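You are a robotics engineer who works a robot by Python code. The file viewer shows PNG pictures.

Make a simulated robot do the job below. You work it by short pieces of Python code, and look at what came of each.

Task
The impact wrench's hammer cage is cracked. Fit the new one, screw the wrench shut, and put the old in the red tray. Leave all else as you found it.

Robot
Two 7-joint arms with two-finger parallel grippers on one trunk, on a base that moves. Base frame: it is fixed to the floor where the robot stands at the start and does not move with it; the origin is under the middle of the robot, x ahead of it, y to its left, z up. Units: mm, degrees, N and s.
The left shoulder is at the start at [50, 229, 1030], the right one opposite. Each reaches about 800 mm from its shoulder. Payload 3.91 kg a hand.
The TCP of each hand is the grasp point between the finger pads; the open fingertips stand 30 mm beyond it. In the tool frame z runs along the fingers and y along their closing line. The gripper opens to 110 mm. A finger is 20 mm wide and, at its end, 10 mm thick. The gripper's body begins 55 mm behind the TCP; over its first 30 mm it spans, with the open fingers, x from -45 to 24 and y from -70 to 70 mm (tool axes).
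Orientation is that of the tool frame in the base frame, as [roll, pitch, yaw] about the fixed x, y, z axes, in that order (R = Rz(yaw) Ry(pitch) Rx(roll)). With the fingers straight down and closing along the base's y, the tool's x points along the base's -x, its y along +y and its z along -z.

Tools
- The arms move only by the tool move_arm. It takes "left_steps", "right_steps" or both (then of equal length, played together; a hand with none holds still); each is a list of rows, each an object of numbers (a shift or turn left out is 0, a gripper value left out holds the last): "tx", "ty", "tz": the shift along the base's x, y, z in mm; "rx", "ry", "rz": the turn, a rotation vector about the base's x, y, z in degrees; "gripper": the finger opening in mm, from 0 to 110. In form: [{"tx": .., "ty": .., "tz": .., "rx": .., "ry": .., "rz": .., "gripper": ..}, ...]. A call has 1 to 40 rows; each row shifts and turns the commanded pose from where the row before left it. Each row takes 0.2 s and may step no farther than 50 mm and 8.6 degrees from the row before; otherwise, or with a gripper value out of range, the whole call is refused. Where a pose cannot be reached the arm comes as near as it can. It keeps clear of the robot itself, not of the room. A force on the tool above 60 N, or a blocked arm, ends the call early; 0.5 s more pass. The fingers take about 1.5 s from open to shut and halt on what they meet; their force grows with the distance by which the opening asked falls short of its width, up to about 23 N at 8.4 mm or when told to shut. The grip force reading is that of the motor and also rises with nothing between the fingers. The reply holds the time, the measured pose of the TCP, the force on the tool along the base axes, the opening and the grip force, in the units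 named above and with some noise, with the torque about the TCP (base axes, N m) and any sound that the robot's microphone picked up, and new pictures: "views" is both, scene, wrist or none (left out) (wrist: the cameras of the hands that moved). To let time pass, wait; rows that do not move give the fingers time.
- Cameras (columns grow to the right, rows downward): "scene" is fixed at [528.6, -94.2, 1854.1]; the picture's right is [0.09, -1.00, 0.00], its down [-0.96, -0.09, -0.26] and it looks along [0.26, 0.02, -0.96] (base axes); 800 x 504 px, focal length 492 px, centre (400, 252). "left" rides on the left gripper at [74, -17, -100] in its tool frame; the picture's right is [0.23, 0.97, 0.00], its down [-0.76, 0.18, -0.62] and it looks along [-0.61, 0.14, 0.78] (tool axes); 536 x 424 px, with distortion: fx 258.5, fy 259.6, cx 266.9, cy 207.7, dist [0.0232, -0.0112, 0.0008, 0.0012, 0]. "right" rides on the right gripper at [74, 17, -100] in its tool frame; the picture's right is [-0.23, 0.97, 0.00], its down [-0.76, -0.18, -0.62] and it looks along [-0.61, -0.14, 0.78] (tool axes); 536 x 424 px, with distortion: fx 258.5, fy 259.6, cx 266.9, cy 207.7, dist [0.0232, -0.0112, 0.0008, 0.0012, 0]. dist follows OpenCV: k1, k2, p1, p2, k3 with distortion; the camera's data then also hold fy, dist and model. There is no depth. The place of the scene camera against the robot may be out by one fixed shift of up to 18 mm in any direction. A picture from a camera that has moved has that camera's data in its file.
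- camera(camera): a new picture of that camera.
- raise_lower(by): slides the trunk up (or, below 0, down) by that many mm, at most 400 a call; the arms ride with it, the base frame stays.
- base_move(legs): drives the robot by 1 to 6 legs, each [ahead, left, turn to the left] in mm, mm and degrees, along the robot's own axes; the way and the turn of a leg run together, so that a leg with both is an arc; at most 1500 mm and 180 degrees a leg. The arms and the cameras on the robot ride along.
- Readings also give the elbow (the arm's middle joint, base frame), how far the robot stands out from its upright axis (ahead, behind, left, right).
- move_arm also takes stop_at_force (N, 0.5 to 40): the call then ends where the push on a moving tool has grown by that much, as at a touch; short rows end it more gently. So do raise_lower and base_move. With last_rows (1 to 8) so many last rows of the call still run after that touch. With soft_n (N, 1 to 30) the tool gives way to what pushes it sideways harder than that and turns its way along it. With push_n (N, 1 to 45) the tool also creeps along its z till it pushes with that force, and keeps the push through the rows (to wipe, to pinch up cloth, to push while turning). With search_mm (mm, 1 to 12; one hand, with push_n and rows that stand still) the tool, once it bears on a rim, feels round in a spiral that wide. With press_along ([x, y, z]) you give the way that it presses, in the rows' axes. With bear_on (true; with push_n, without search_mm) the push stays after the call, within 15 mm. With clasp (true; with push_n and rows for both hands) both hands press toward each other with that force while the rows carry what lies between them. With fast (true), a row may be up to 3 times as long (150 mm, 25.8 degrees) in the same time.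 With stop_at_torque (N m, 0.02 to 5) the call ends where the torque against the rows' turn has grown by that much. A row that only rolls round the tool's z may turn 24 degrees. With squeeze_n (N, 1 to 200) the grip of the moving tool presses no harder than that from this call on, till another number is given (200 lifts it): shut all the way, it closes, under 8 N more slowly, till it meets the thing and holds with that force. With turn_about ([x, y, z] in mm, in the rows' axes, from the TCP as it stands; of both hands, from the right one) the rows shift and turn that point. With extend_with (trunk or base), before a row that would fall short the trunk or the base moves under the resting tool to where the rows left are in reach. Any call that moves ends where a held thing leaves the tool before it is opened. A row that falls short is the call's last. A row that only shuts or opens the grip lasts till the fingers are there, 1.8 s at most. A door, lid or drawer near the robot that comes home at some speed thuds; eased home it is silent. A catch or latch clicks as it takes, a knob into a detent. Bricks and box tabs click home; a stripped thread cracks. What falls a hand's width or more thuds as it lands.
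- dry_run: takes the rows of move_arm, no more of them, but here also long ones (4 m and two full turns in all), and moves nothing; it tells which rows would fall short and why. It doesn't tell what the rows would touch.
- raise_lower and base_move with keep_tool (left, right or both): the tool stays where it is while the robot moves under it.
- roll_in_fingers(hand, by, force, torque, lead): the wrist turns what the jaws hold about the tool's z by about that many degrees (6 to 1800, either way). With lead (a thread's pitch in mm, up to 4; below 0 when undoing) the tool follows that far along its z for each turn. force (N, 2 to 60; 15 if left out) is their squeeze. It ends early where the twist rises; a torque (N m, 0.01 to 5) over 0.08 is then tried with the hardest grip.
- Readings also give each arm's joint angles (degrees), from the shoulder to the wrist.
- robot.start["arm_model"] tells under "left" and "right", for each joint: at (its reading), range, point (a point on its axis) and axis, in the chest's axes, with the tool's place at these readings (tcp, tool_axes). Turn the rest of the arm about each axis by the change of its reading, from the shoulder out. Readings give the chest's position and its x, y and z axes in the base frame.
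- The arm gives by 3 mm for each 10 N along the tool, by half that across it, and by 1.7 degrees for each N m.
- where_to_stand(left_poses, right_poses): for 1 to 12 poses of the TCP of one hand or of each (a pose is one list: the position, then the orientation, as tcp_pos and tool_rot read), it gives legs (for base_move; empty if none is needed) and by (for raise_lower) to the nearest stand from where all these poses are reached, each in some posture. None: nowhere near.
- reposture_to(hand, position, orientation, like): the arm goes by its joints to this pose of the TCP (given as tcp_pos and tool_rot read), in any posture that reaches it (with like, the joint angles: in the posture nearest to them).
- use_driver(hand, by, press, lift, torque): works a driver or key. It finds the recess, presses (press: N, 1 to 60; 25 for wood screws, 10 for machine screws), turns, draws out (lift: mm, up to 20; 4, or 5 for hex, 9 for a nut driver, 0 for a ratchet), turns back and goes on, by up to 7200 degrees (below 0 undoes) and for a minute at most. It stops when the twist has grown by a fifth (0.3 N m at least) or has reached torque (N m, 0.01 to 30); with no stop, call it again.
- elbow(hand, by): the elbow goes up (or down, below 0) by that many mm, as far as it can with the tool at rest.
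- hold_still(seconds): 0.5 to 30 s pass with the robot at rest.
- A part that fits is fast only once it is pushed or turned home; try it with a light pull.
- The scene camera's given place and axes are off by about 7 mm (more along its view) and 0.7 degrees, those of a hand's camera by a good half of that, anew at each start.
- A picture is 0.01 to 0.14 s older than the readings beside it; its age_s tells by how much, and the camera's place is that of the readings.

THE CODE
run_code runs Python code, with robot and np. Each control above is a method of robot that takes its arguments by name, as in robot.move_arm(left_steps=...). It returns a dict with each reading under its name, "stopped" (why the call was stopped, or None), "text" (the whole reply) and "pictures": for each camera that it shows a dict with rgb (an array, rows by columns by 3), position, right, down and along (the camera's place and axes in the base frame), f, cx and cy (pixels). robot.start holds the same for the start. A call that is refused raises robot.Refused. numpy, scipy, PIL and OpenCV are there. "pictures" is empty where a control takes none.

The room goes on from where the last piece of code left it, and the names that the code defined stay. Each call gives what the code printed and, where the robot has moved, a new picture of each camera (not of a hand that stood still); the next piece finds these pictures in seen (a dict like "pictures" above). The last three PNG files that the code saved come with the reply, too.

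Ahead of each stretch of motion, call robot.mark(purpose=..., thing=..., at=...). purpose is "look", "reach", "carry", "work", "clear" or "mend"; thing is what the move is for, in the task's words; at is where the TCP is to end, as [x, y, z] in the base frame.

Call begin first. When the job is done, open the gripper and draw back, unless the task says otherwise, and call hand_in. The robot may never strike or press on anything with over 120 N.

Request:
begin()

```text
The code runs in /workdir/runs/start0.
clock: 0.0
left_tcp_pos: [445.3, 194.0, 1036.4]
left_tool_rot: [-179.9, 0.1, 180.0]
left_ft_force: [0.8, -0.5, 0.5]
left_torque: [0.02, 0.01, -0.02]
left_gripper_width: 109.8
left_grip_force: 0.1
left_joint angles: [103.8, 40.4, -72.3, 94.5, 103.9, -115.2, 58.9]
left_elbow: [288.9, 413.5, 1096.5]
right_tcp_pos: [363.8, -203.7, 994.1]
right_tool_rot: [-180.0, 0.0, 179.9]
right_ft_force: [-0.4, -0.1, -0.2]
right_torque: [0.0, -0.01, -0.02]
right_gripper_width: 109.8
right_grip_force: 0.1
right_joint angles: [93.2, 49.6, -62.5, 117.6, -73.1, 115.2, -107.7]
right_elbow: [261.4, -453.2, 1051.9]
trunk travel left (down, up): [-250.0, 253.0]
robot x, y, heading: [-3.6, 2.9, 0.1]
stands out: [492.0, 295.0, 485.0, 522.0]
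chest position: [0.3, 0.3, 1029.0]
chest axes: [[1.0, 0.0, 0.0], [0.0, 1.0, 0.0], [0.0, 0.0, 1.0]]
at 0 s; pictures: scene, right, left
```

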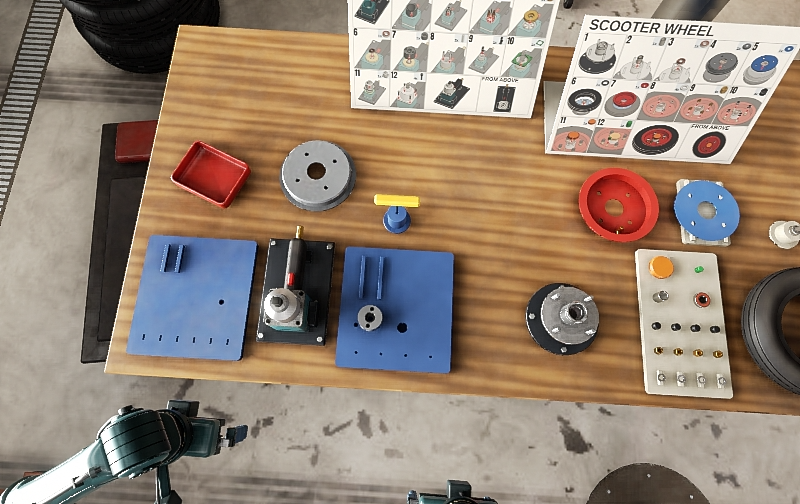

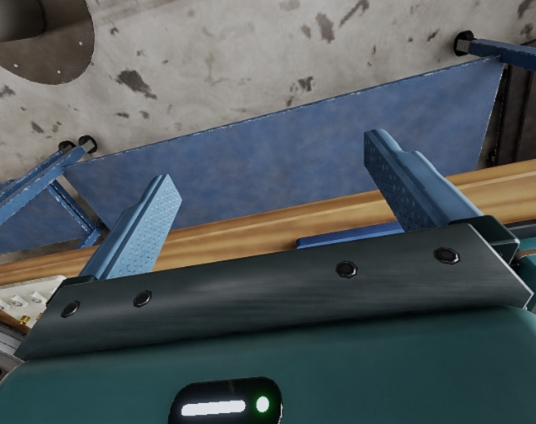

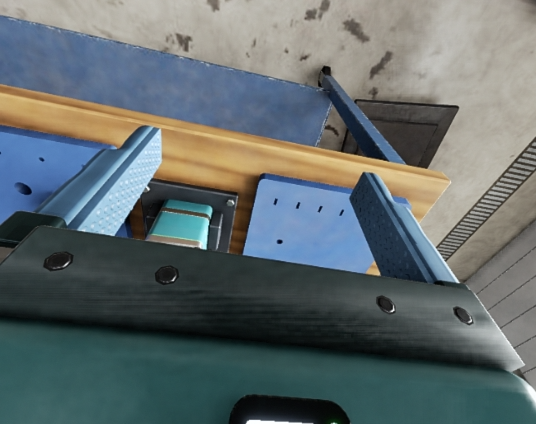

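```python
from PIL import Image
import cv2
s=robot.start
print(s.keys())
for k,v in s['pictures'].items():
    print(k,{a:b for a,b in v.items() if a!='rgb'})
print(s['arm_model'])
def up(img,box,k,name):
    x0,y0,x1,y1=box
    im=Image.fromarray(img[y0:y1,x0:x1].astype(np.uint8)).resize(((x1-x0)*k,(y1-y0)*k),Image.LANCZOS)
    im.save(name)
sc=s['pictures']['scene']['rgb']
up(sc,(340,0,570,125),6,'a.png')
up(sc,(120,130,470,390),4,'b.png')
up(sc,(250,210,440,360),8,'c.png')
```

```text
dict_keys(['stopped', 'text', 'clock', 'left_tcp_pos', 'left_tool_rot', 'left_ft_force', 'left_torque', 'left_gripper_width', 'left_grip_force', 'left_joint angles', 'left_elbow', 'right_tcp_pos', 'right_tool_rot', 'right_ft_force', 'right_torque', 'right_gripper_width', 'right_grip_force', 'right_joint angles', 'right_elbow', 'trunk travel left (down, up)', 'robot x, y, heading', 'stands out', 'chest position', 'chest axes', 'pictures', 'arm_model'])
scene {'position': array([ 528.6,  -94.2, 1854.1]), 'right': array([ 0.0918, -0.9958,  0.    ]), 'down': array([-0.9608, -0.0885, -0.2626]), 'along': array([ 0.2615,  0.0241, -0.9649]), 'f': 491.7, 'cx': 400.0, 'cy': 252.0, 'age_s': 0.082}
right {'position': array([ 290.7, -186.2, 1095. ]), 'right': array([2.266e-01, 9.740e-01, 4.000e-04]), 'down': array([ 0.7627, -0.1777,  0.622 ]), 'along': array([ 0.6059, -0.1406, -0.7831]), 'f': 258.5, 'cx': 266.9, 'cy': 207.7, 'fy': 259.6, 'dist': array([ 0.0232, -0.0112,  0.0008,  0.0012,  0.    ]), 'model': 'radial', 'age_s': 0.022}
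left {'position': array([ 371.1,  177.4, 1137.4]), 'right': array([-0.2267,  0.9739, -0.0014]), 'down': array([0.7618, 0.1783, 0.6228]), 'along': array([ 0.6068,  0.1401, -0.7824]), 'f': 258.5, 'cx': 266.9, 'cy': 207.7, 'fy': 259.6, 'dist': array([ 0.0232, -0.0112,  0.0008,  0.0012,  0.    ]), 'model': 'radial', 'age_s': 0.029}
{'left': {'at': [103.81, 40.36, -72.31, 94.47, 103.88, -115.17, 58.89], 'range': [[-66.0, 170.0], [-23.0, 147.0], [-147.0, 147.0], [2.0, 144.0], [-164.0, 164.0], [-115.0, 115.0], [-172.0, 172.0]], 'point': [[50.0, 164.6, 0.0], [50.0, 229.0, 0.0], [118.8, 289.2, 16.9], [289.9, 415.3, 65.2], [350.4, 352.7, 110.5], [445.7, 194.8, 197.6], [445.7, 194.7, 142.6]], 'axis': [[0.0, -1.0, 0.0], [-0.2387, 0.0, 0.9711], [-0.7399, -0.6476, -0.1818], [0.4185, -0.2315, -0.8782], [-0.4674, 0.7742, -0.4268], [-0.8564, -0.5164, 0.0011], [0.0001, 0.0021, 1.0]], 'slides': [False, False, False, False, False, False, False], 'tcp': [445.7, 194.4, 7.6], 'tool_axes': [[-1.0, 0.0004, 0.0001], [0.0004, 1.0, -0.0021], [-0.0001, -0.0021, -1.0]]}, 'right': {'at': [93.21, 49.62, -62.5, 117.62, -73.07, 115.16, -107.69], 'range': [[-66.0, 170.0], [-23.0, 147.0], [-147.0, 147.0], [2.0, 144.0], [-164.0, 164.0], [-115.0, 115.0], [-172.0, 172.0]], 'point': [[50.0, -164.6, 0.0], [50.0, -229.0, 0.0], [110.2, -299.8, 3.4], [263.5, -453.7, 21.2], [307.4, -379.1, 67.3], [363.5, -203.1, 154.1], [363.5, -203.1, 99.1]], 'axis': [[0.0, -1.0, 0.0], [0.0561, 0.0, -0.9984], [0.6468, -0.7618, 0.0363], [-0.4009, -0.2991, 0.8659], [0.275, 0.8623, 0.4252], [-0.9527, 0.3038, 0.0001], [-0.0001, 0.0, -1.0]], 'slides': [False, False, False, False, False, False, False], 'tcp': [363.5, -203.1, -35.9], 'tool_axes': [[-1.0, -0.0001, 0.0001], [-0.0001, 1.0, 0.0], [-0.0001, 0.0, -1.0]]}}
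at 0 s; pictures: a.png, b.png, c.png
```

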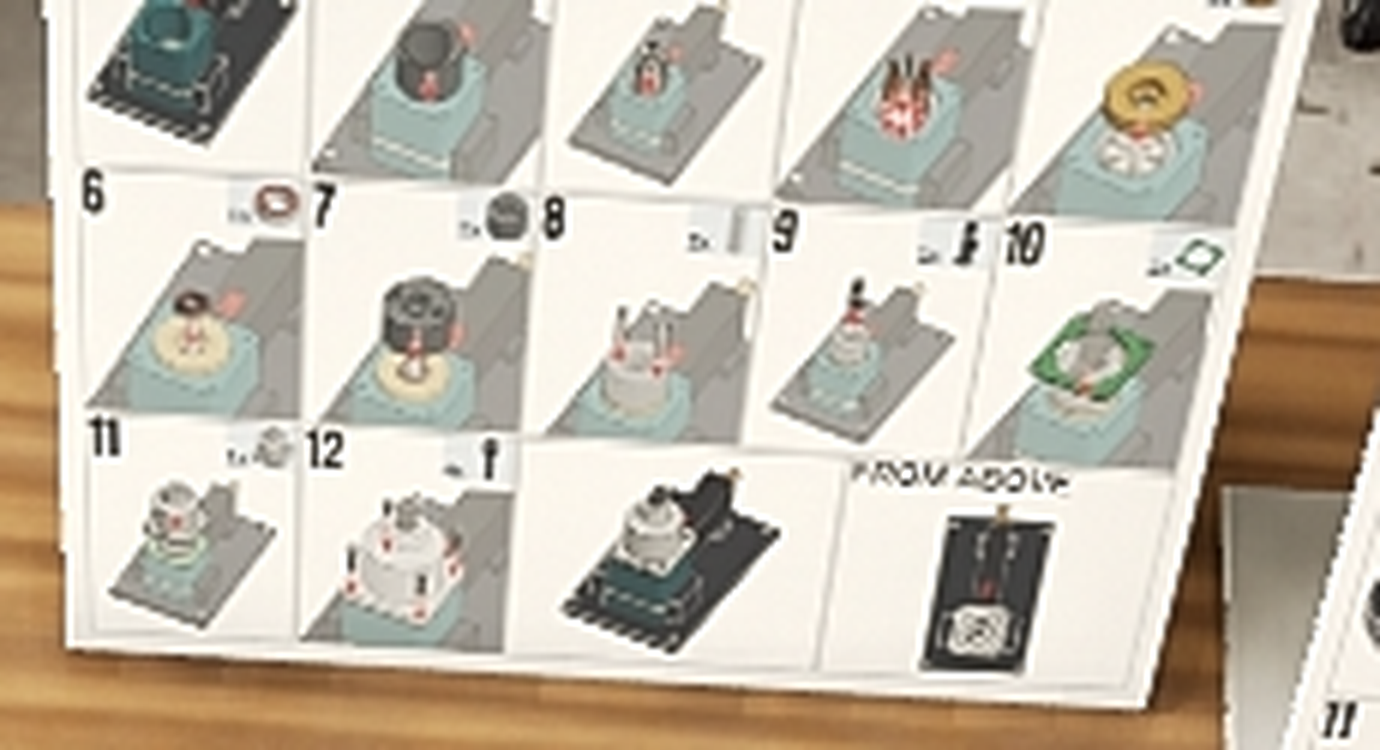

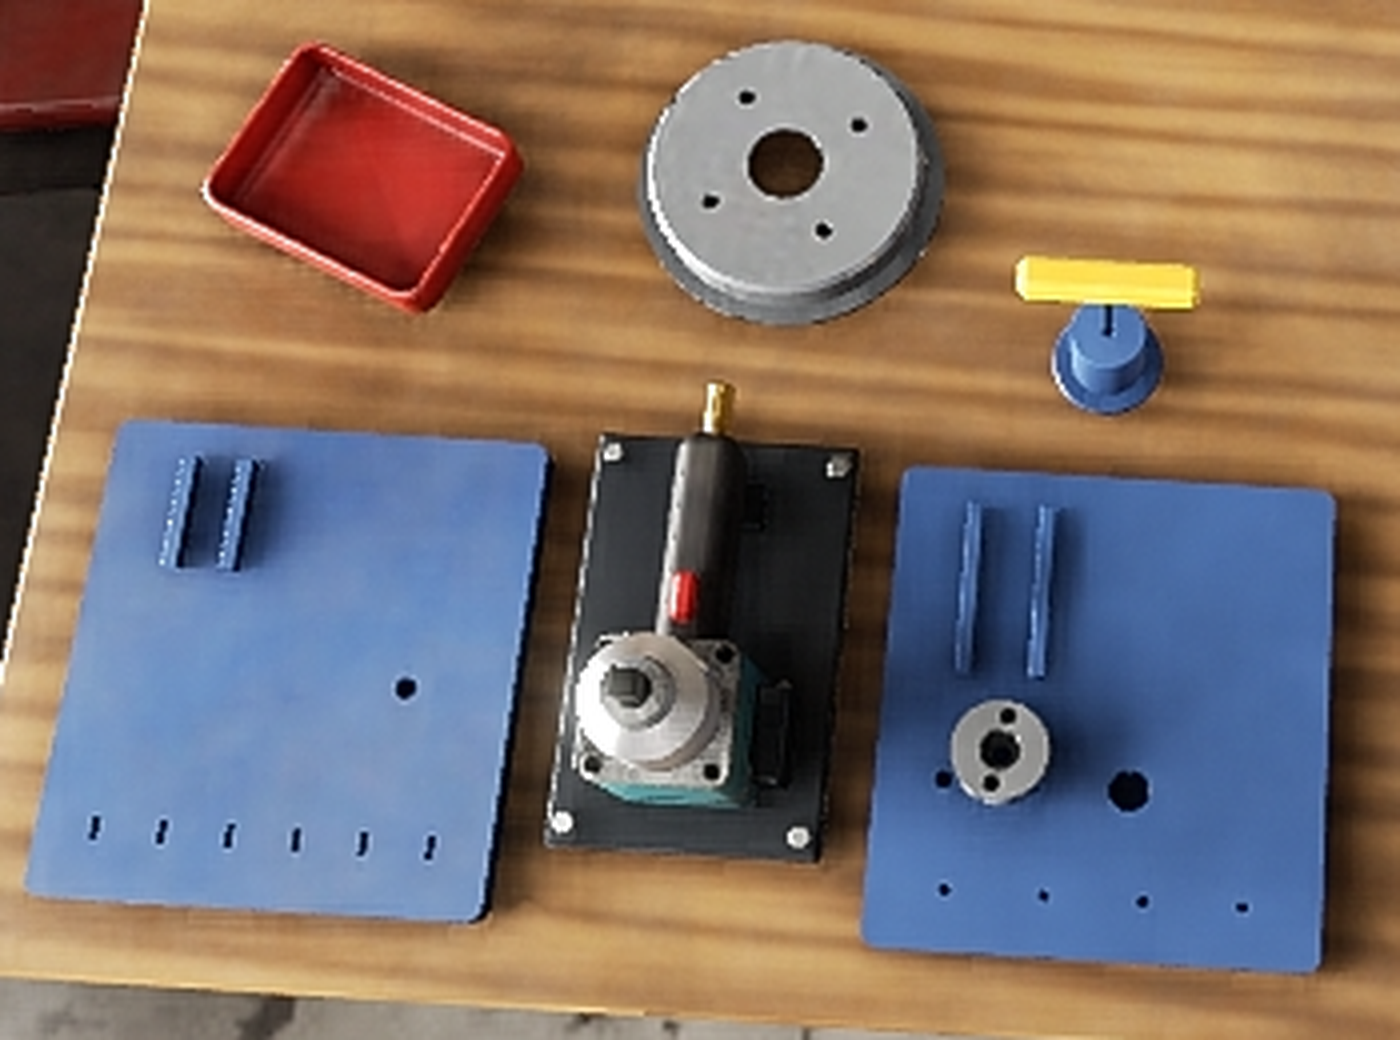

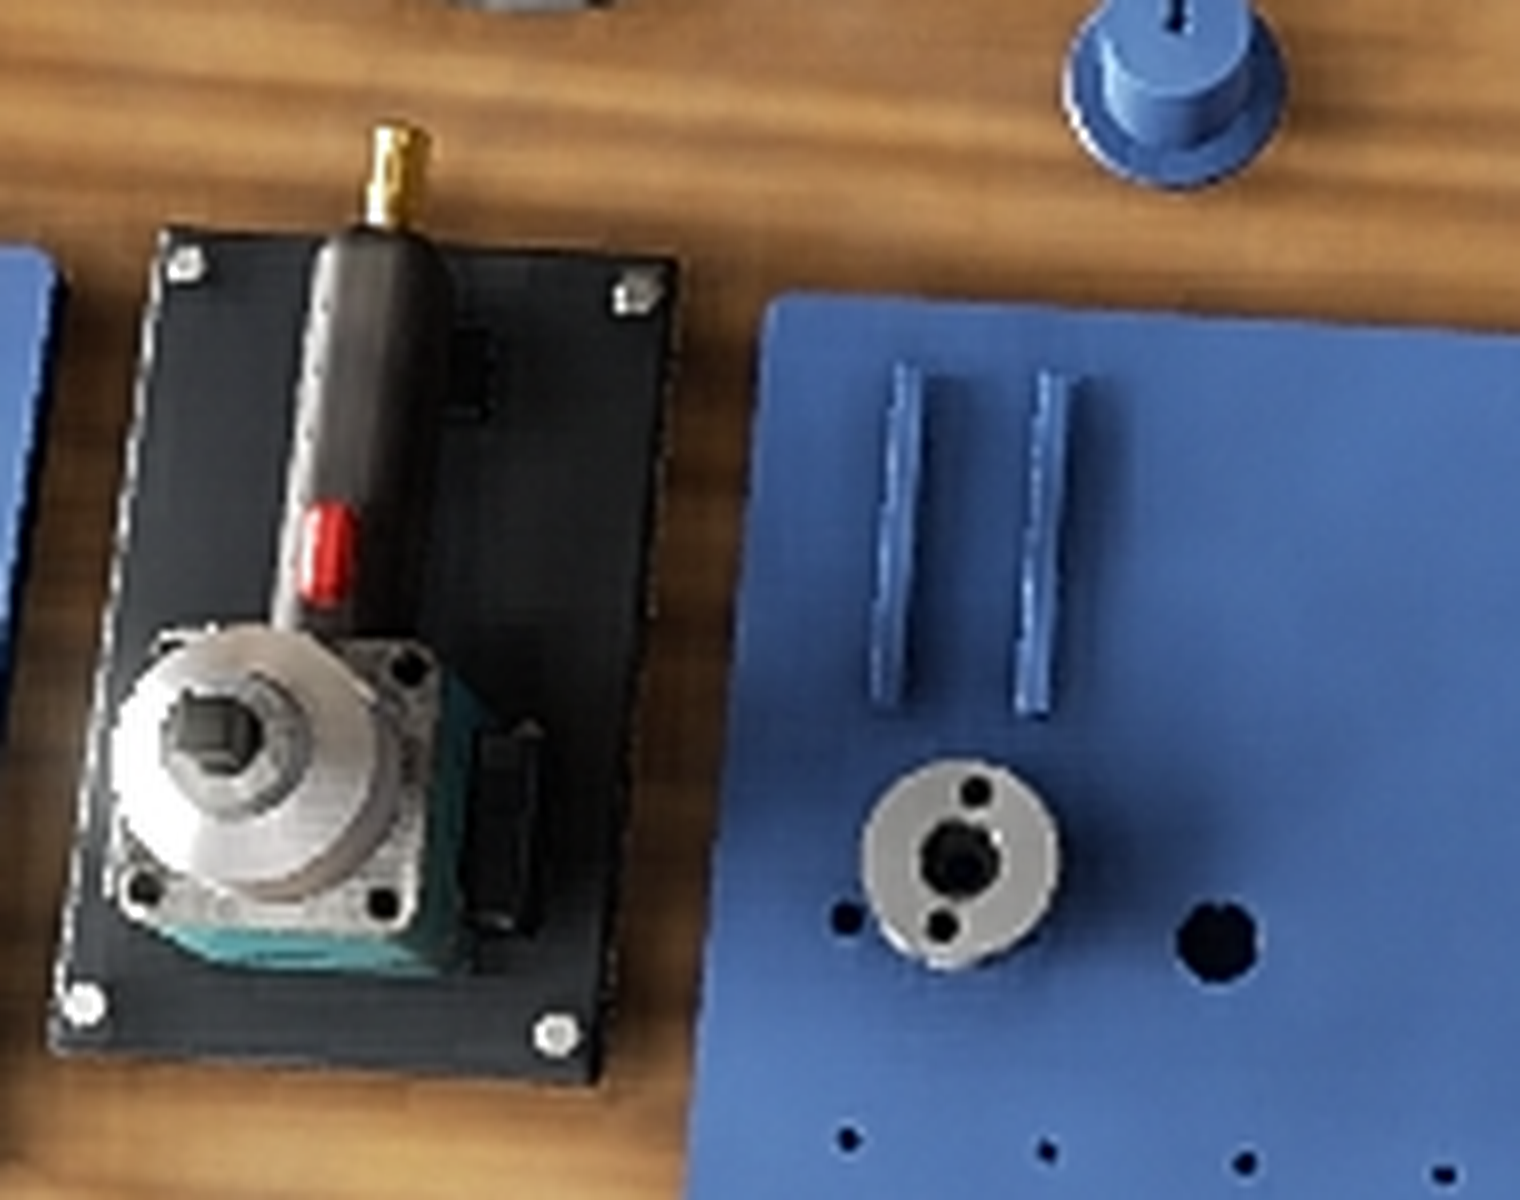

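```python
import time
def avg(cam,n=8):
    ims=[];
    for i in range(n):
        r=robot.camera(camera=cam)
        p=r['pictures'][cam]; ims.append(p['rgb'].astype(float))
    p=dict(p); p['rgb']=np.mean(ims,0); p['all']=ims
    return p
S0=avg('scene',12)
print(np.std(S0['all'],0).mean(), robot.camera(camera='scene')['text'])
def up(img,box,k,name,gam=1.0):
    x0,y0,x1,y1=box
    a=np.clip(img[y0:y1,x0:x1].astype(np.float32),0,255)
    a=255*(a/255)**gam
    a=cv2.resize(a,None,fx=k,fy=k,interpolation=cv2.INTER_CUBIC)
    Image.fromarray(np.clip(a,0,255).astype(np.uint8)).save(name)
up(S0['rgb'],(340,0,570,125),6,'a.png')
up(S0['rgb'],(250,180,460,380),6,'b.png',0.7)
L0=avg('left',6);R0=avg('right',6)
up(L0['rgb'],(0,80,460,300),3,'c.png',0.8)
```

```text
0.7121854873799202 taken
at 0 s; pictures: a.png, b.png, c.png
```

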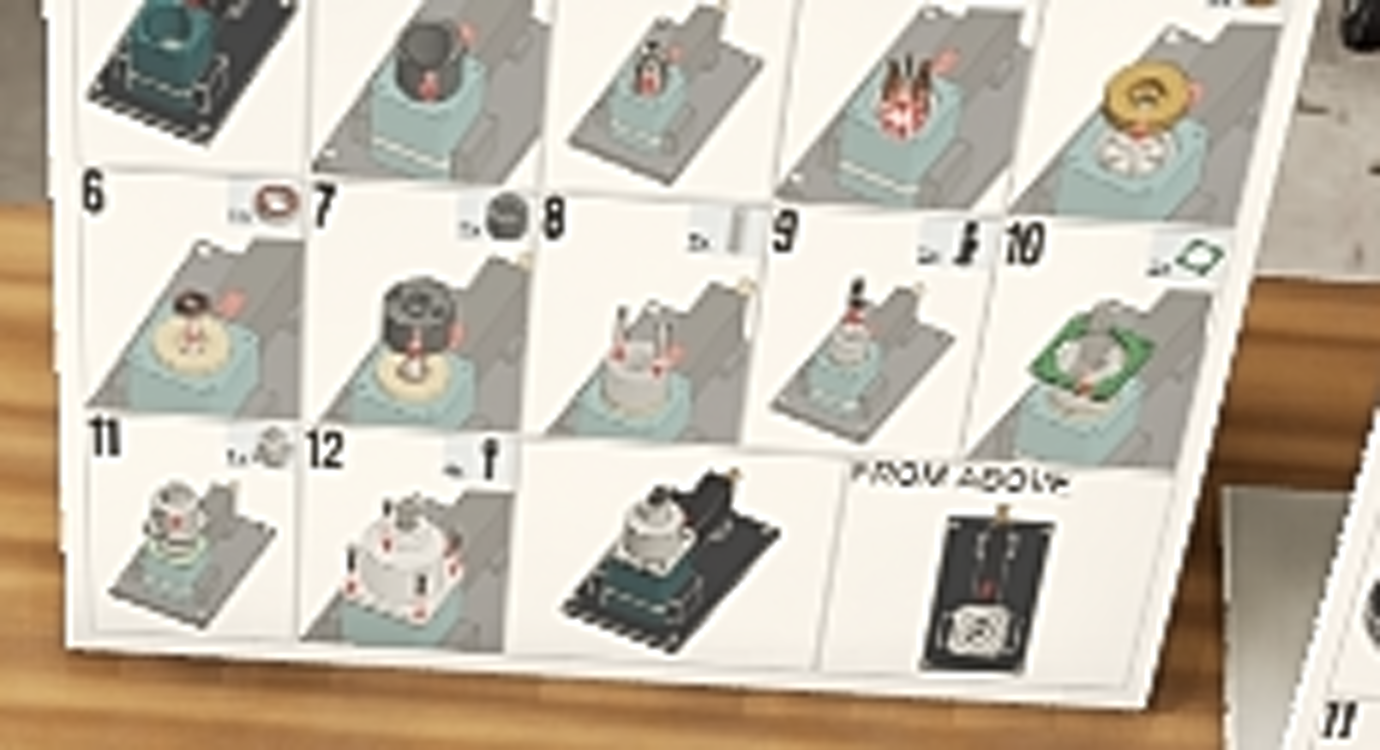

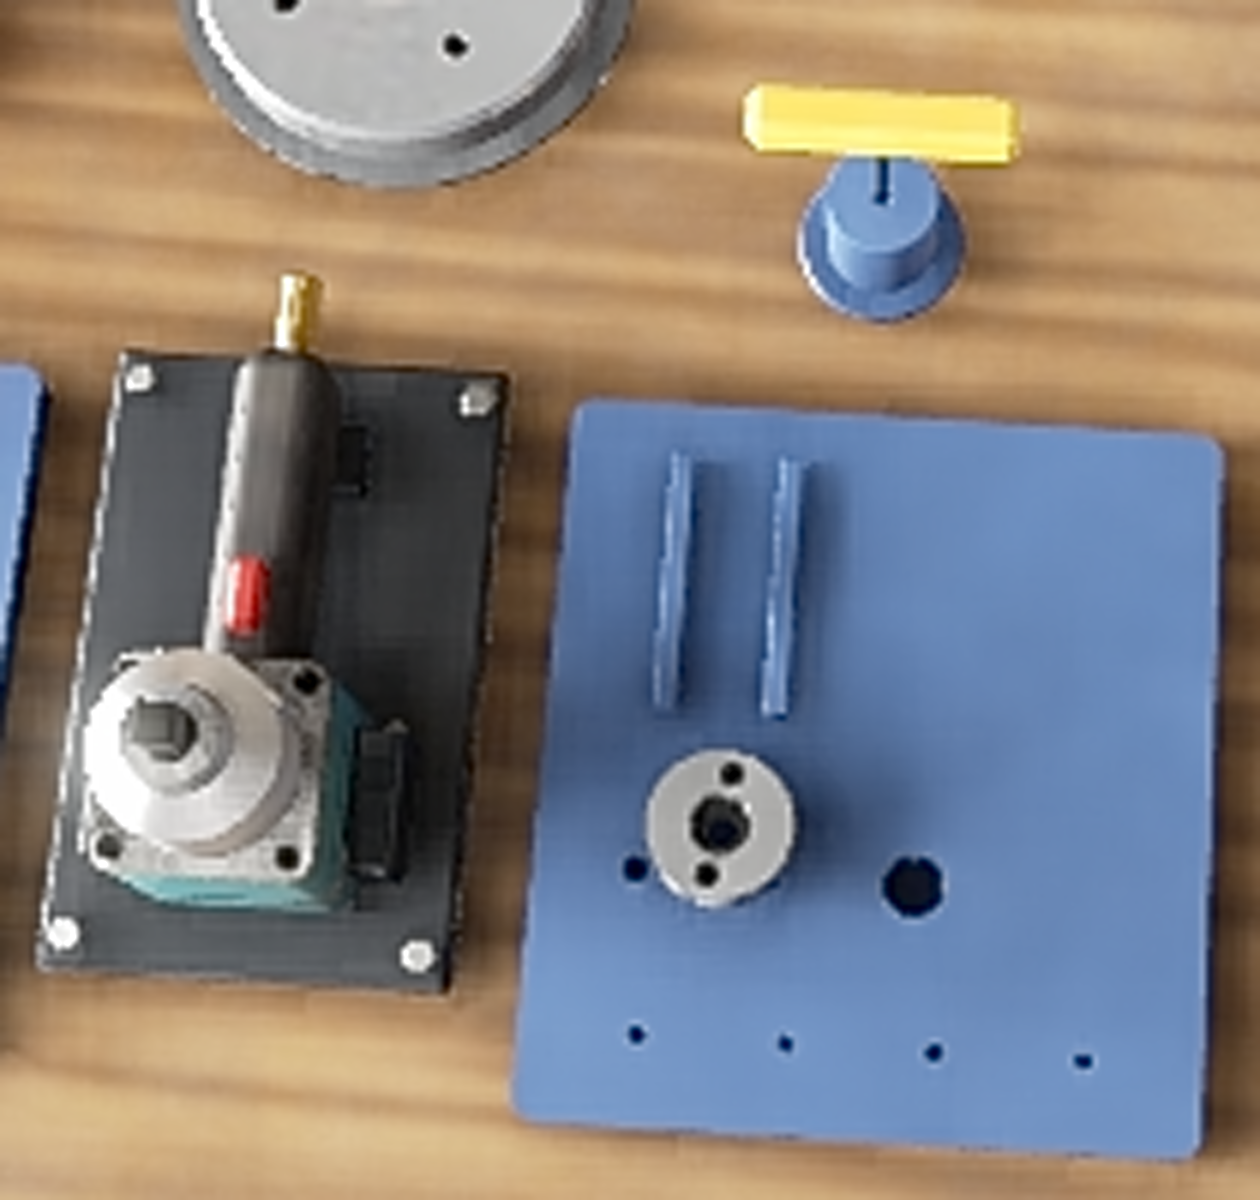

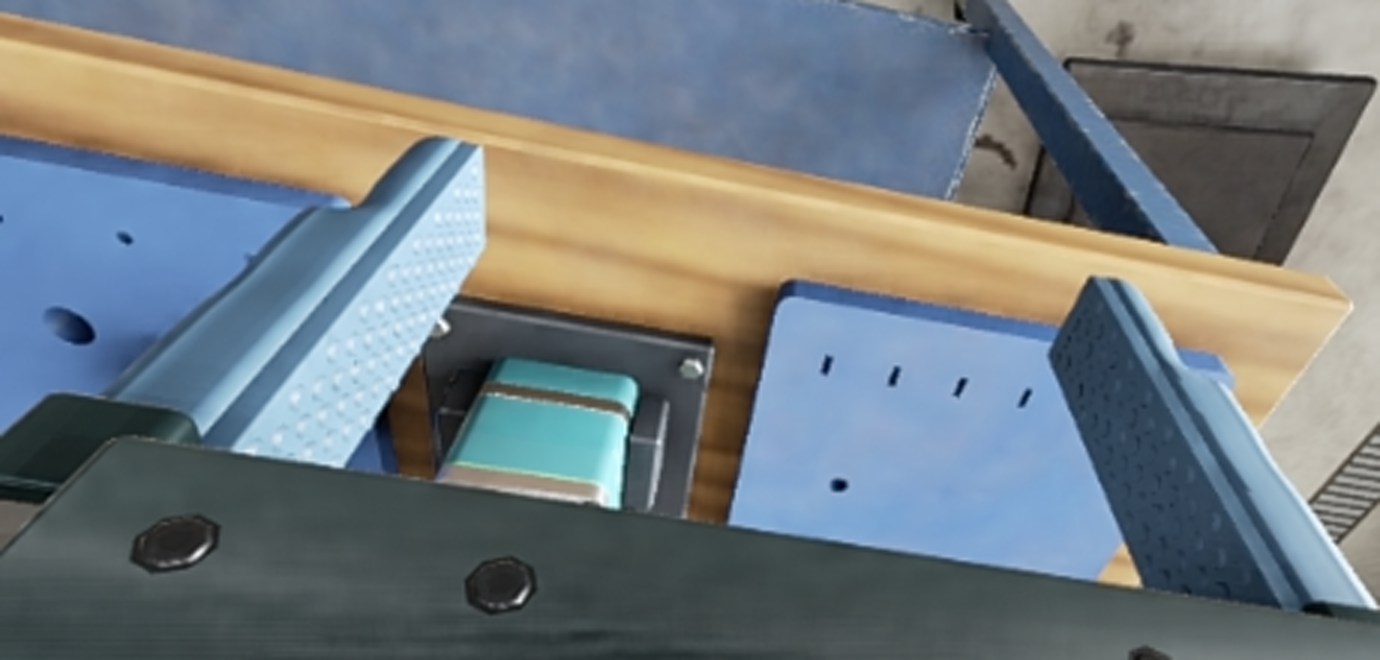

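```python
from scipy.spatial.transform import Rotation as Rot
def ray(p,u,v):
    fx=p['f']; fy=p.get('fy',fx)
    if 'dist' in p:
        K=np.array([[fx,0,p['cx']],[0,fy,p['cy']],[0,0,1.]])
        xy=cv2.undistortPoints(np.array([[[u,v]]],float),K,np.array(p['dist'],float))[0,0]
    else: xy=np.array([(u-p['cx'])/fx,(v-p['cy'])/fy])
    d=xy[0]*np.array(p['right'])+xy[1]*np.array(p['down'])+np.array(p['along'])
    return np.array(p['position'],float),d/np.linalg.norm(d)
def onz(p,u,v,z):
    o,d=ray(p,u,v); return o+d*(z-o[2])/d[2]
def proj(p,P):
    P=np.atleast_2d(P).astype(float)-p['position']
    x=P@p['right'];y=P@p['down'];z=P@p['along']
    x=x/z;y=y/z
    if 'dist' in p:
        k1,k2,p1,p2,k3=p['dist']; r2=x*x+y*y; c=1+k1*r2+k2*r2*r2+k3*r2**3
        x,y=x*c+2*p1*x*y+p2*(r2+2*x*x), y*c+p1*(r2+2*y*y)+2*p2*x*y
    return np.squeeze(np.c_[p['cx']+p['f']*x,p['cy']+p.get('fy',p['f'])*y])
def tri(*obs):
    A=np.zeros((3,3));b=np.zeros(3);rs=[]
    for p,u,v in obs:
        o,d=ray(p,u,v);M=np.eye(3)-np.outer(d,d);A+=M;b+=M@o;rs.append((o,M))
    X=np.linalg.solve(A,b)
    return X,[round(float(np.linalg.norm(M@(X-o))),2) for o,M in rs]
np.set_printoptions(precision=1,suppress=True)
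print(tri((L0,279.7,241.7),(S0,221.25,302)))
print(tri((L0,22.7,188.3),(S0,402.2,327.7)))
print(tri((L0,230.7,202.7),(S0,260.3,335.7)))
print(tri((L0,827/3,80+365/3),(S0,120+430/4,130+848/4)))
print(tri((L0,1024/3,80+398/3),(S0,120+229/4,130+836/4)))
print(tri((L0,124/3,80+238/3),(S0,250+785/6,180+1044/6)))
print(tri((L0,1352/3,80+305/3),(S0,105,372)))
```

```text
(array([658.9, 275. , 852.2]), [11.09, 11.09])
(array([638.5, -91.3, 851.5]), [4.86, 4.86])
(array([596.2, 185.4, 857.4]), [8.88, 8.88])
(array([579. , 246.5, 858.4]), [10.03, 10.03])
(array([579.4, 348.1, 851.5]), [12.21, 12.21])
(array([583.1, -52.8, 854.5]), [3.74, 3.74])
(array([507.7, 499. , 815.6]), [12.89, 12.89])
at 0 s; pictures: none, as the robot has not moved
```

```python
for n,(u,v,z) in dict(screwFR=(250+306/6,180+681/6,945),screwNR=(250+287/6,180+858/6,945),screwNL=(250+107/6,180+847/6,945),anvil=(250+155/6,180+728/6,1030),
  cage=(250+720/6,180+826/6,890),keyL=(250+745/6,180+120/6,990),keyR=(250+1020/6,180+130/6,990),keybase=(250+882/6,180+242/6,843),keyhole=(250+881/6,180+198/6,885),
  tray=(211,174,860),h1=(250+636/6,180+1035/6,850),h4=(250+1083/6,180+1061/6,850),big=(402.2,327.7,850),pin=(250+635/6,180+869/6,850),
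  b1=(260.3,335.7,850),b2=(250+417/6,180+956/6,850),b3=(250+477/6,180+400/6,850),b4=(250+138/6,180+378/6,850),
  e1=(105,372,838),e2=(700,411,838),sheet1=(351,108,845),sheet2=(531,118,845),drum=(316,171,880)).items():
    print(n,onz(S0,u,v,z))
D=[180,0,180]
print(robot.where_to_stand(left_poses=[[650,130,1100]+D,[650,130,950]+D,[930,330,900]+D,[590,-150,880]+D,[750,-130,900]+D],right_poses=[[880,-60,990]+D,[880,-60,1100]+D,[650,160,1120]+D]))
```

```text
screwFR [677.7 105.8 945. ]
screwNR [622.6 103.6 945. ]
screwNL [620.9 159.3 945. ]
anvil [ 646.6  127.5 1030. ]
cage [651.6 -23.8 890. ]
keyL [859.  -15.1 990. ]
keyR [ 863.5 -101.   990. ]
keybase [872.9 -55.9 843. ]
keyhole [874.7 -55.7 885. ]
tray [936.3 359.  860. ]
h1 [584.7  -0.4 850. ]
h4 [ 589.9 -149.8  850. ]
big [642.5 -88.2 850. ]
pin [639.6   6.3 850. ]
b1 [600.1 196.2 850. ]
b2 [603.9  76.  850. ]
b3 [798.7  81.  850. ]
b4 [795.7 201.7 850. ]
e1 [500.9 498.2 838. ]
e2 [ 535.2 -686.6  838. ]
sheet1 [1135.1   75.4  845. ]
sheet2 [1147.4 -339.4  845. ]
drum [955.7 126.5 880. ]
{'stopped': None, 'text': 'legs: None\nby: None', 'legs': None, 'by': None, 'pictures': {}}
at 0 s; pictures: scene
```

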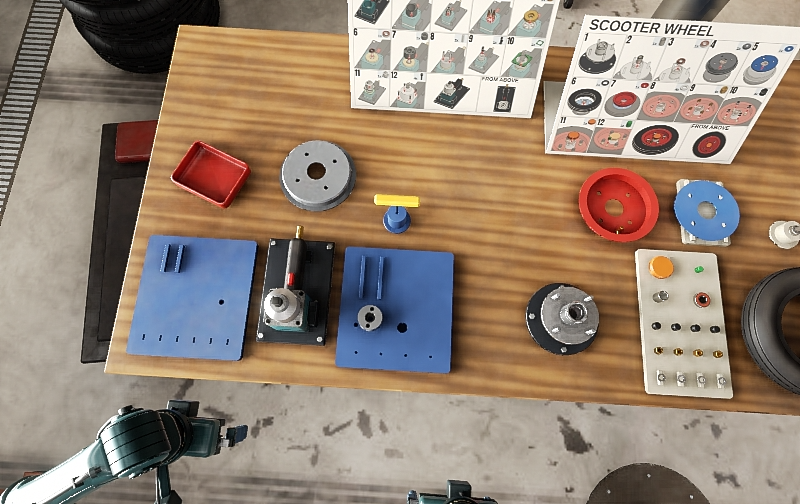

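```python
from scipy.optimize import least_squares
AM=robot.start['arm_model']
def fk(h,q,full=False):
    m=AM[h];R=np.eye(3);t=np.zeros(3);pts=[]
    for i in range(7):
        a=np.array(m['axis'][i]);a=a/np.linalg.norm(a);p=np.array(m['point'][i])
        pts.append(R@p+t)
        Ri=Rot.from_rotvec(a*np.radians(q[i]-m['at'][i])).as_matrix()
        t=R@(p-Ri@p)+t;R=R@Ri
    P=R@np.array(m['tcp'])+t;T=R@np.array(m['tool_axes']).T
    return (P,T,pts) if full else (P,T)
def RM(rpy): return Rot.from_euler('xyz',rpy,degrees=True).as_matrix()
def ik(h,P,T,q0,marg=3):
    rg=np.array(AM[h]['range'],float);lo=rg[:,0]+marg;hi=rg[:,1]-marg
    q0=np.clip(q0,lo+.01,hi-.01)
    def f(q):
        p,t=fk(h,q)
        return np.r_[p-P,300*Rot.from_matrix(t@T.T).as_rotvec(),0.003*(q-q0)]
    r=least_squares(f,q0,bounds=(lo,hi),max_nfev=60)
    return r.x,np.linalg.norm(r.fun[:6])
for h in('left','right'):
    m=AM[h];p=np.array(m['point']);print(h,np.linalg.norm(p[3]-p[1]),np.linalg.norm(p[5]-p[3]),np.linalg.norm(p[5]-m['tcp']))
LP=[[650,130,1100],[650,130,950],[930,345,890],[590,-150,880],[750,-130,900],[650,-20,880]]
RP=[[875,-56,990],[875,-56,1100],[620,160,1130],[680,105,1080]]
t0=time.time()
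for c in [(150,50,1150),(200,50,1150),(200,50,1250),(180,80,1200)]:
    print(c)
    for h,PP in(('left',LP),('right',RP)):
        for P in PP:
            q,e=ik(h,np.array(P)-c,RM([180,0,180]),np.array(AM[h]['at']))
            print('  ',h,P,round(e,1),q.round(0))
print(time.time()-t0)
```

```text
left 310.6617775008699 300.70525436047836 190.00042105216505
right 310.6795455127357 300.7702944108677 190.0
(150, 50, 1150)
   left [650, 130, 1100] 0.0 [ 100.   21.  -79.   80.   97. -106.   61.]
   left [650, 130, 950] 0.0 [ 86.  24. -86.  86.  86. -92.  62.]
   left [930, 345, 890] 106.2 [ 83.   9. -80.   7.  79. -74.  -1.]
   left [590, -150, 880] 20.3 [ 78. -20. -90.  53.  79. -85.  74.]
   left [750, -130, 900] 76.7 [ 83. -20. -90.  30.  84. -78.  51.]
   left [650, -20, 880] 0.0 [ 81.  -3. -91.  61.  82. -85.  65.]
   right [875, -56, 990] 63.6 [  92.   -7.  -89.    7.  -91.   86. -166.]
   right [875, -56, 1100] 75.2 [ 102.   -6.  -96.    8.  -82.   94. -166.]
   right [620, 160, 1130] 0.0 [ 107.  -12.  -80.   52.  -80.  105. -114.]
   right [680, 105, 1080] 0.0 [ 103.   -5.  -87.   50.  -81.   99. -124.]
(200, 50, 1150)
   left [650, 130, 1100] 0.0 [ 100.   25.  -77.   93.  100. -106.   70.]
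   left [650, 130, 950] 0.0 [ 85.  28. -85.  99.  86. -93.  71.]
   left [930, 345, 890] 63.9 [ 84.   9. -91.   7.  91. -77.  -2.]
   left [590, -150, 880] 8.7 [ 77. -20. -90.  62.  77. -87.  82.]
   left [750, -130, 900] 49.2 [ 83. -20. -90.  36.  84. -81.  56.]
   left [650, -20, 880] 0.0 [ 79.   1. -91.  76.  80. -86.  75.]
   right [875, -56, 990] 22.2 [  93.   -7.  -89.    8.  -91.   90. -165.]
   right [875, -56, 1100] 34.6 [ 103.   -7.  -97.    8.  -80.   98. -165.]
   right [620, 160, 1130] 0.0 [ 113.   -7.  -87.   67.  -69.   98. -104.]
   right [680, 105, 1080] 0.0 [ 102.    1.  -84.   68.  -81.  100. -112.]
(200, 50, 1250)
   left [650, 130, 1100] 0.0 [ 90.  28. -82.  98.  91. -97.  71.]
   left [650, 130, 950] 0.0 [ 75.  27. -90.  95.  76. -84.  69.]
   left [930, 345, 890] 79.4 [ 75.   9. -82.   7.  82. -68.  -1.]
   left [590, -150, 880] 16.6 [ 62. -20. -90.  56.  63. -82.  77.]
   left [750, -130, 900] 61.0 [ 72. -20. -90.  33.  75. -73.  55.]
   left [650, -20, 880] 0.0 [ 70.  -2. -96.  67.  73. -77.  72.]
   right [875, -56, 990] 24.9 [  83.   -7.  -88.    8.  -94.   81. -165.]
   right [875, -56, 1100] 22.6 [  94.   -7.  -88.    8.  -91.   91. -165.]
   right [620, 160, 1130] 0.0 [ 93.  -5. -81.  76. -89.  99. -99.]
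   right [680, 105, 1080] 0.0 [  87.    2.  -82.   73.  -95.   97. -110.]
(180, 80, 1200)
   left [650, 130, 1100] 0.0 [  95.   20.  -81.   88.   95. -101.   69.]
   left [650, 130, 950] 0.0 [ 81.  21. -88.  90.  81. -88.  69.]
   left [930, 345, 890] 85.0 [ 79.   7. -79.   7.  78. -72.   1.]
   left [590, -150, 880] 40.4 [ 70. -20. -90.  57.  70. -82.  78.]
   left [750, -130, 900] 84.1 [ 77. -20. -90.  36.  79. -75.  56.]
   left [650, -20, 880] 0.0 [ 75.  -8. -94.  60.  78. -81.  69.]
   right [875, -56, 990] 34.2 [  88.   -5.  -87.    8.  -94.   85. -168.]
   right [875, -56, 1100] 39.3 [  98.   -4.  -89.    8.  -90.   94. -168.]
   right [620, 160, 1130] 0.0 [ 107.   -1.  -90.   74.  -73.   94. -105.]
   right [680, 105, 1080] 0.0 [  92.    5.  -79.   70.  -92.  101. -114.]
3.8564422130584717
at 0 s; pictures: none, as the robot has not moved
```

```python
print('foot L',onz(R0,463,42,0),onz(L0,326,72,0),'foot R',onz(R0,88,145,0),onz(R0,66,148,0))
print('shelf corner',tri((R0,503,58),(L0,329,91)))
for z in (150,200,250): print(z,onz(R0,503,58,z),onz(R0,65,168,z),onz(L0,0,16,z),onz(L0,329,91,z))
print('bench edge',onz(R0,0,275,838),onz(R0,535,165,838),onz(L0,0,93,838),onz(L0,450,181,838))
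print('stool',onz(R0,60,85,0),onz(R0,95,30,0),onz(S0,650,463,0),onz(S0,590,500,0))
for lp,rp in [([[650,130,1100]+D,[650,130,950]+D,[590,-100,880]+D],[[875,-56,990]+D,[875,-56,1080]+D,[620,160,1120]+D]),([[930,345,890]+D],[[620,0,1120]+D])]:
    print(robot.where_to_stand(left_poses=lp,right_poses=rp)['text'])
up(R0['rgb'],(0,0,536,300),2,'a.png',0.7)
```

```text
foot L [564.7 466.    0. ] [534.9 453.3   0. ] foot R [  603.9 -1087.5     0. ] [  594.3 -1193.6     0. ]
shelf corner (array([548.8, 409.9, 287.6]), [8.26, 8.26])
150 [602.4 509.6 150. ] [  628.7 -1121.4   150. ] [ 593.6 -614.3  150. ] [568.1 449.8 150. ]
200 [585.9 472.8 200. ] [  610.8 -1071.9   200. ] [ 582.4 -574.2  200. ] [558.2 436.  200. ]
250 [569.4 436.  250. ] [  592.9 -1022.4   250. ] [ 571.1 -534.1  250. ] [548.2 422.2 250. ]
bench edge [ 524.9 -673.2  838. ] [498.   70.5 838. ] [514.4 -88.6 838. ] [501.9 461.6 838. ]
stool [  360.1 -1032.4     0. ] [ 234.8 -788.1    0. ] [ 349.4 -989.2    0. ] [ 211.6 -779.1    0. ]
legs: [[225.0, -75.0, 0.0], [0.0, 0.0, 30.0]]
by: 200.0
legs: [[225.0, 150.0, 0.0], [0.0, 0.0, -30.0]]
by: 100.0
at 0 s; pictures: scene, a.png
```

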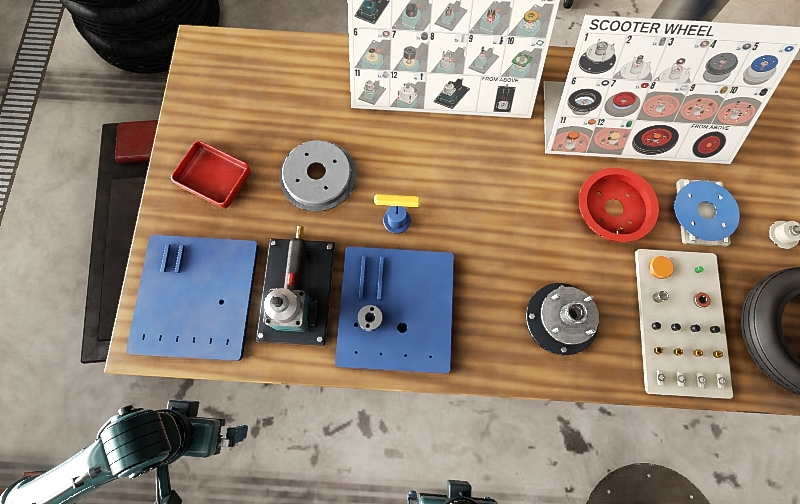

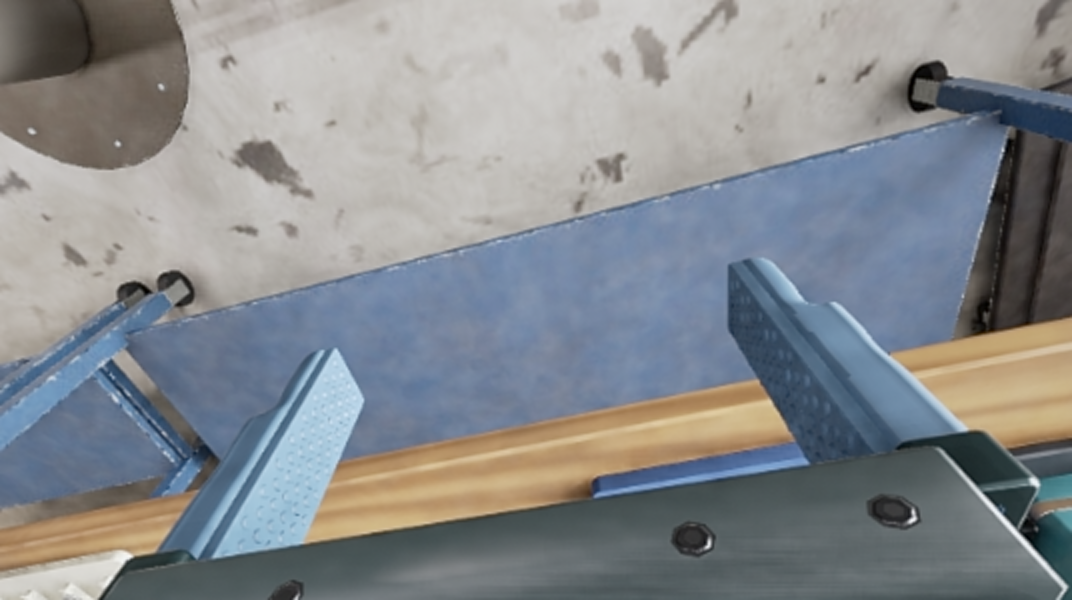

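```python
def wrist_ok(h,P,c,hd,yaw):
    Rb=Rot.from_euler('z',hd,degrees=True).as_matrix()
    Pl=Rb.T@(np.array(P,float)-c);T=Rb.T@RM([180,0,yaw])
    q0=np.array([85,5,-85,70,85,-85,60]) if h=='left' else np.array([90,5,-85,70,-85,90,-100])
    q,e=ik(h,Pl,T,q0,marg=1)
    return q,e
LP=[[650,130,1100],[680,100,975],[590,-150,880],[642,-88,960],[750,-20,880]]
RP=[[875,-56,985],[875,-56,1060],[620,160,1085],[680,160,1085]]
for c,hd in [((240,0,1180),0),((240,-30,1180),0),((250,-30,1180),0),((240,-30,1180),8),((230,-50,1180),12),((240,0,1230),0)]:
    print(c,hd)
    for h,PP in(('left',LP),('right',RP)):
        for P in PP:
            q,e=wrist_ok(h,P,np.array(c),hd,180)
            print('  ',h,P,round(e,1),q.round(0))
for x in (900,950,1000,1100):
    print(x,robot.where_to_stand(left_poses=[[x,229,1000]+D],right_poses=[[x,-229,1000]+D])['text'])
```

```text
(240, 0, 1180) 0
   left [650, 130, 1100] 0.0 [  97.   37.  -78.  108.  101. -104.   73.]
   left [680, 100, 975] 0.0 [ 85.  32. -87. 103.  86. -91.  71.]
   left [590, -150, 880] 0.0 [ 75. -11. -95.  79.  76. -85.  92.]
   left [642, -88, 960] 0.0 [ 84.   0. -89.  86.  84. -90.  85.]
   left [750, -20, 880] 0.0 [ 78.   4. -92.  66.  80. -82.  62.]
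   right [875, -56, 985] 0.0 [  90.   -9.  -90.   15.  -90.   90. -156.]
   right [875, -56, 1060] 2.2 [  97.  -13.  -89.    8.  -89.   96. -160.]
   right [620, 160, 1085] 0.0 [101. -14. -84.  71. -81.  96. -94.]
   right [680, 160, 1085] 0.0 [ 100.  -17.  -84.   55.  -84.   98. -107.]
(240, -30, 1180) 0
   left [650, 130, 1100] 0.0 [  98.   43.  -79.  110.  101. -104.   69.]
   left [680, 100, 975] 0.0 [ 85.  37. -87. 105.  86. -91.  68.]
   left [590, -150, 880] 0.0 [ 75.  -6. -95.  86.  76. -85.  93.]
   left [642, -88, 960] 0.0 [ 84.   6. -89.  91.  84. -91.  86.]
   left [750, -20, 880] 0.0 [ 78.  10. -92.  71.  80. -82.  62.]
   right [875, -56, 985] 6.6 [  90.  -15.  -91.    8.  -90.   89. -157.]
   right [875, -56, 1060] 9.9 [  97.  -15.  -90.    8.  -88.   95. -157.]
   right [620, 160, 1085] 0.0 [101. -20. -84.  63. -82.  97. -96.]
   right [680, 160, 1085] 7.1 [ 104.  -22.  -90.   49.  -77.   94. -109.]
(250, -30, 1180) 0
   left [650, 130, 1100] 0.0 [  99.   44.  -80.  112.  103. -102.   71.]
   left [680, 100, 975] 0.0 [ 85.  38. -87. 108.  86. -91.  69.]
   left [590, -150, 880] 0.0 [ 75.  -6. -96.  88.  75. -86.  95.]
   left [642, -88, 960] 0.0 [ 84.   6. -89.  93.  84. -91.  87.]
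   left [750, -20, 880] 0.0 [ 78.  11. -92.  74.  80. -82.  64.]
   right [875, -56, 985] 0.0 [  90.  -12.  -90.   16.  -90.   90. -152.]
   right [875, -56, 1060] 2.0 [  97.  -16.  -90.    8.  -88.   96. -157.]
   right [620, 160, 1085] 0.0 [101. -20. -83.  65. -82.  97. -94.]
   right [680, 160, 1085] 4.0 [ 104.  -22.  -90.   50.  -77.   94. -107.]
(240, -30, 1180) 8
   left [650, 130, 1100] 0.0 [  97.   31.  -78.  102.   99. -104.   65.]
   left [680, 100, 975] 0.0 [ 86.  26. -87.  97.  86. -91.  63.]
   left [590, -150, 880] 0.0 [ 75. -15. -96.  79.  76. -85.  87.]
   left [642, -88, 960] 0.0 [ 84.  -4. -89.  83.  84. -90.  79.]
   left [750, -20, 880] 0.0 [ 78.  -3. -92.  58.  80. -82.  54.]
   right [875, -56, 985] 0.0 [  90.    9.  -90.   40.  -90.   90. -140.]
   right [875, -56, 1060] 0.0 [  96.    7.  -88.   37.  -88.   97. -142.]
   right [620, 160, 1085] 0.0 [100. -10. -83.  72. -82.  98. -89.]
   right [680, 160, 1085] 0.0 [  99.  -12.  -84.   58.  -84.   98. -101.]
(230, -50, 1180) 12
   left [650, 130, 1100] 0.0 [  98.   28.  -81.   96.   99. -102.   58.]
   left [680, 100, 975] 0.0 [ 86.  22. -87.  91.  86. -91.  57.]
   left [590, -150, 880] 0.0 [ 75. -16. -97.  77.  77. -84.  82.]
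   left [642, -88, 960] 0.0 [ 85.  -6. -89.  80.  84. -90.  74.]
   left [750, -20, 880] 0.0 [ 78.  -8. -92.  51.  81. -82.  48.]
   right [875, -56, 985] 0.0 [  89.   11.  -90.   40.  -90.   90. -139.]
   right [875, -56, 1060] 0.0 [  96.   10.  -88.   38.  -89.   97. -140.]
   right [620, 160, 1085] 0.0 [ 99.  -9. -84.  70. -83.  98. -89.]
   right [680, 160, 1085] 0.0 [  99.  -11.  -85.   55.  -85.   98. -102.]
(240, 0, 1230) 0
   left [650, 130, 1100] 0.0 [ 94.  39. -83. 111.  96. -98.  73.]
   left [680, 100, 975] 0.0 [ 81.  32. -90. 102.  81. -87.  70.]
   left [590, -150, 880] 0.0 [ 70. -12. -99.  75.  72. -81.  90.]
   left [642, -88, 960] 0.0 [ 79.  -0. -92.  84.  80. -87.  85.]
   left [750, -20, 880] 0.0 [ 73.   3. -94.  61.  77. -78.  60.]
   right [875, -56, 985] 0.9 [  85.  -13.  -91.    8.  -91.   85. -160.]
   right [875, -56, 1060] 0.0 [  92.   -9.  -90.   14.  -90.   92. -156.]
   right [620, 160, 1085] 0.0 [ 95. -13. -87.  74. -86.  93. -93.]
   right [680, 160, 1085] 0.0 [  95.  -16.  -87.   58.  -87.   94. -105.]
900 legs: None
by: None
950 legs: None
by: None
1000 legs: None
by: None
1100 legs: None
by: None
at 0 s; pictures: scene
```

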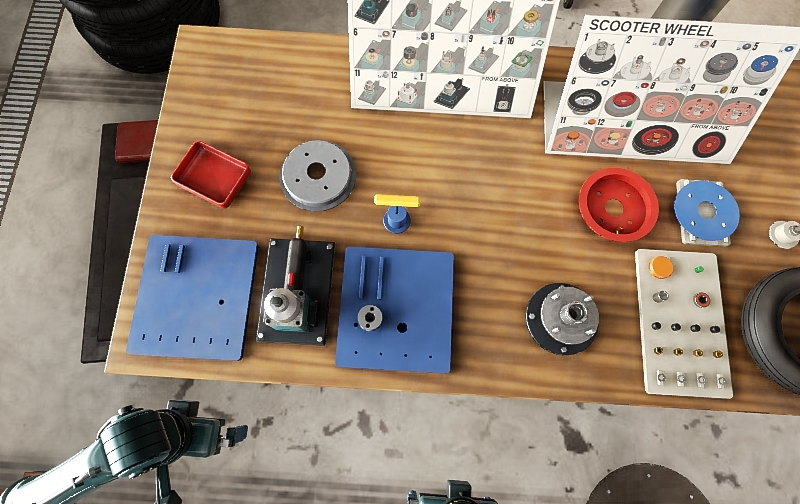

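```python
LOG=[]
def show(r,keys=('tcp_pos','tool_rot','ft_force','torque','gripper_width','grip_force')):
    global ST
    ST=r
    print(r['text'])
def snap(cam,n=4):
    p=avg(cam,n); p.pop('all'); p['cam']=cam
    if cam!='scene':
        p['tcp']=np.array(ST[cam+'_tcp_pos']);p['rot']=np.array(ST[cam+'_tool_rot']);p['w']=ST[cam+'_gripper_width']
    LOG.append(p); p['id']=len(LOG)-1
    return p
robot.mark(purpose='reach',thing='hex key and impact wrench',at=[624,-168,1164])
r=robot.raise_lower(by=170); ST=r
L1=snap('left');R1=snap('right')
r=robot.base_move(legs=[[228,-38,10]]); show(r)
L2=snap('left');R2=snap('right')
print(robot.camera(camera='left').keys())
```

```text
clock: 4.9
left_tcp_pos: [638.3, 249.3, 1207.0]
left_tool_rot: [-179.9, 0.0, -170.2]
left_ft_force: [0.0, -0.7, -0.1]
left_torque: [0.02, -0.01, 0.02]
left_gripper_width: 109.8
left_grip_force: 0.1
left_joint angles: [103.9, 40.3, -72.4, 94.4, 103.9, -115.2, 58.9]
left_elbow: [445.2, 442.7, 1263.9]
right_tcp_pos: [624.1, -155.7, 1164.9]
right_tool_rot: [-180.0, -0.1, -170.1]
right_ft_force: [0.5, -0.4, 0.1]
right_torque: [0.01, -0.01, 0.01]
right_gripper_width: 109.8
right_grip_force: 0.1
right_joint angles: [93.2, 49.6, -62.4, 117.6, -73.1, 115.2, -107.7]
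right_elbow: [570.2, -418.1, 1221.5]
trunk travel left (down, up): [-420.0, 83.0]
robot x, y, heading: [229.4, -18.1, 9.5]
stands out: [493.0, 295.0, 485.0, 522.0]
chest position: [230.8, -17.5, 1199.4]
chest axes: [[0.9851, 0.1719, -0.0003], [-0.1719, 0.9851, 0.0], [0.0003, 0.0, 1.0]]
dict_keys(['stopped', 'text', 'taken', 'pictures'])
at 5 s; pictures: scene, right, left
```

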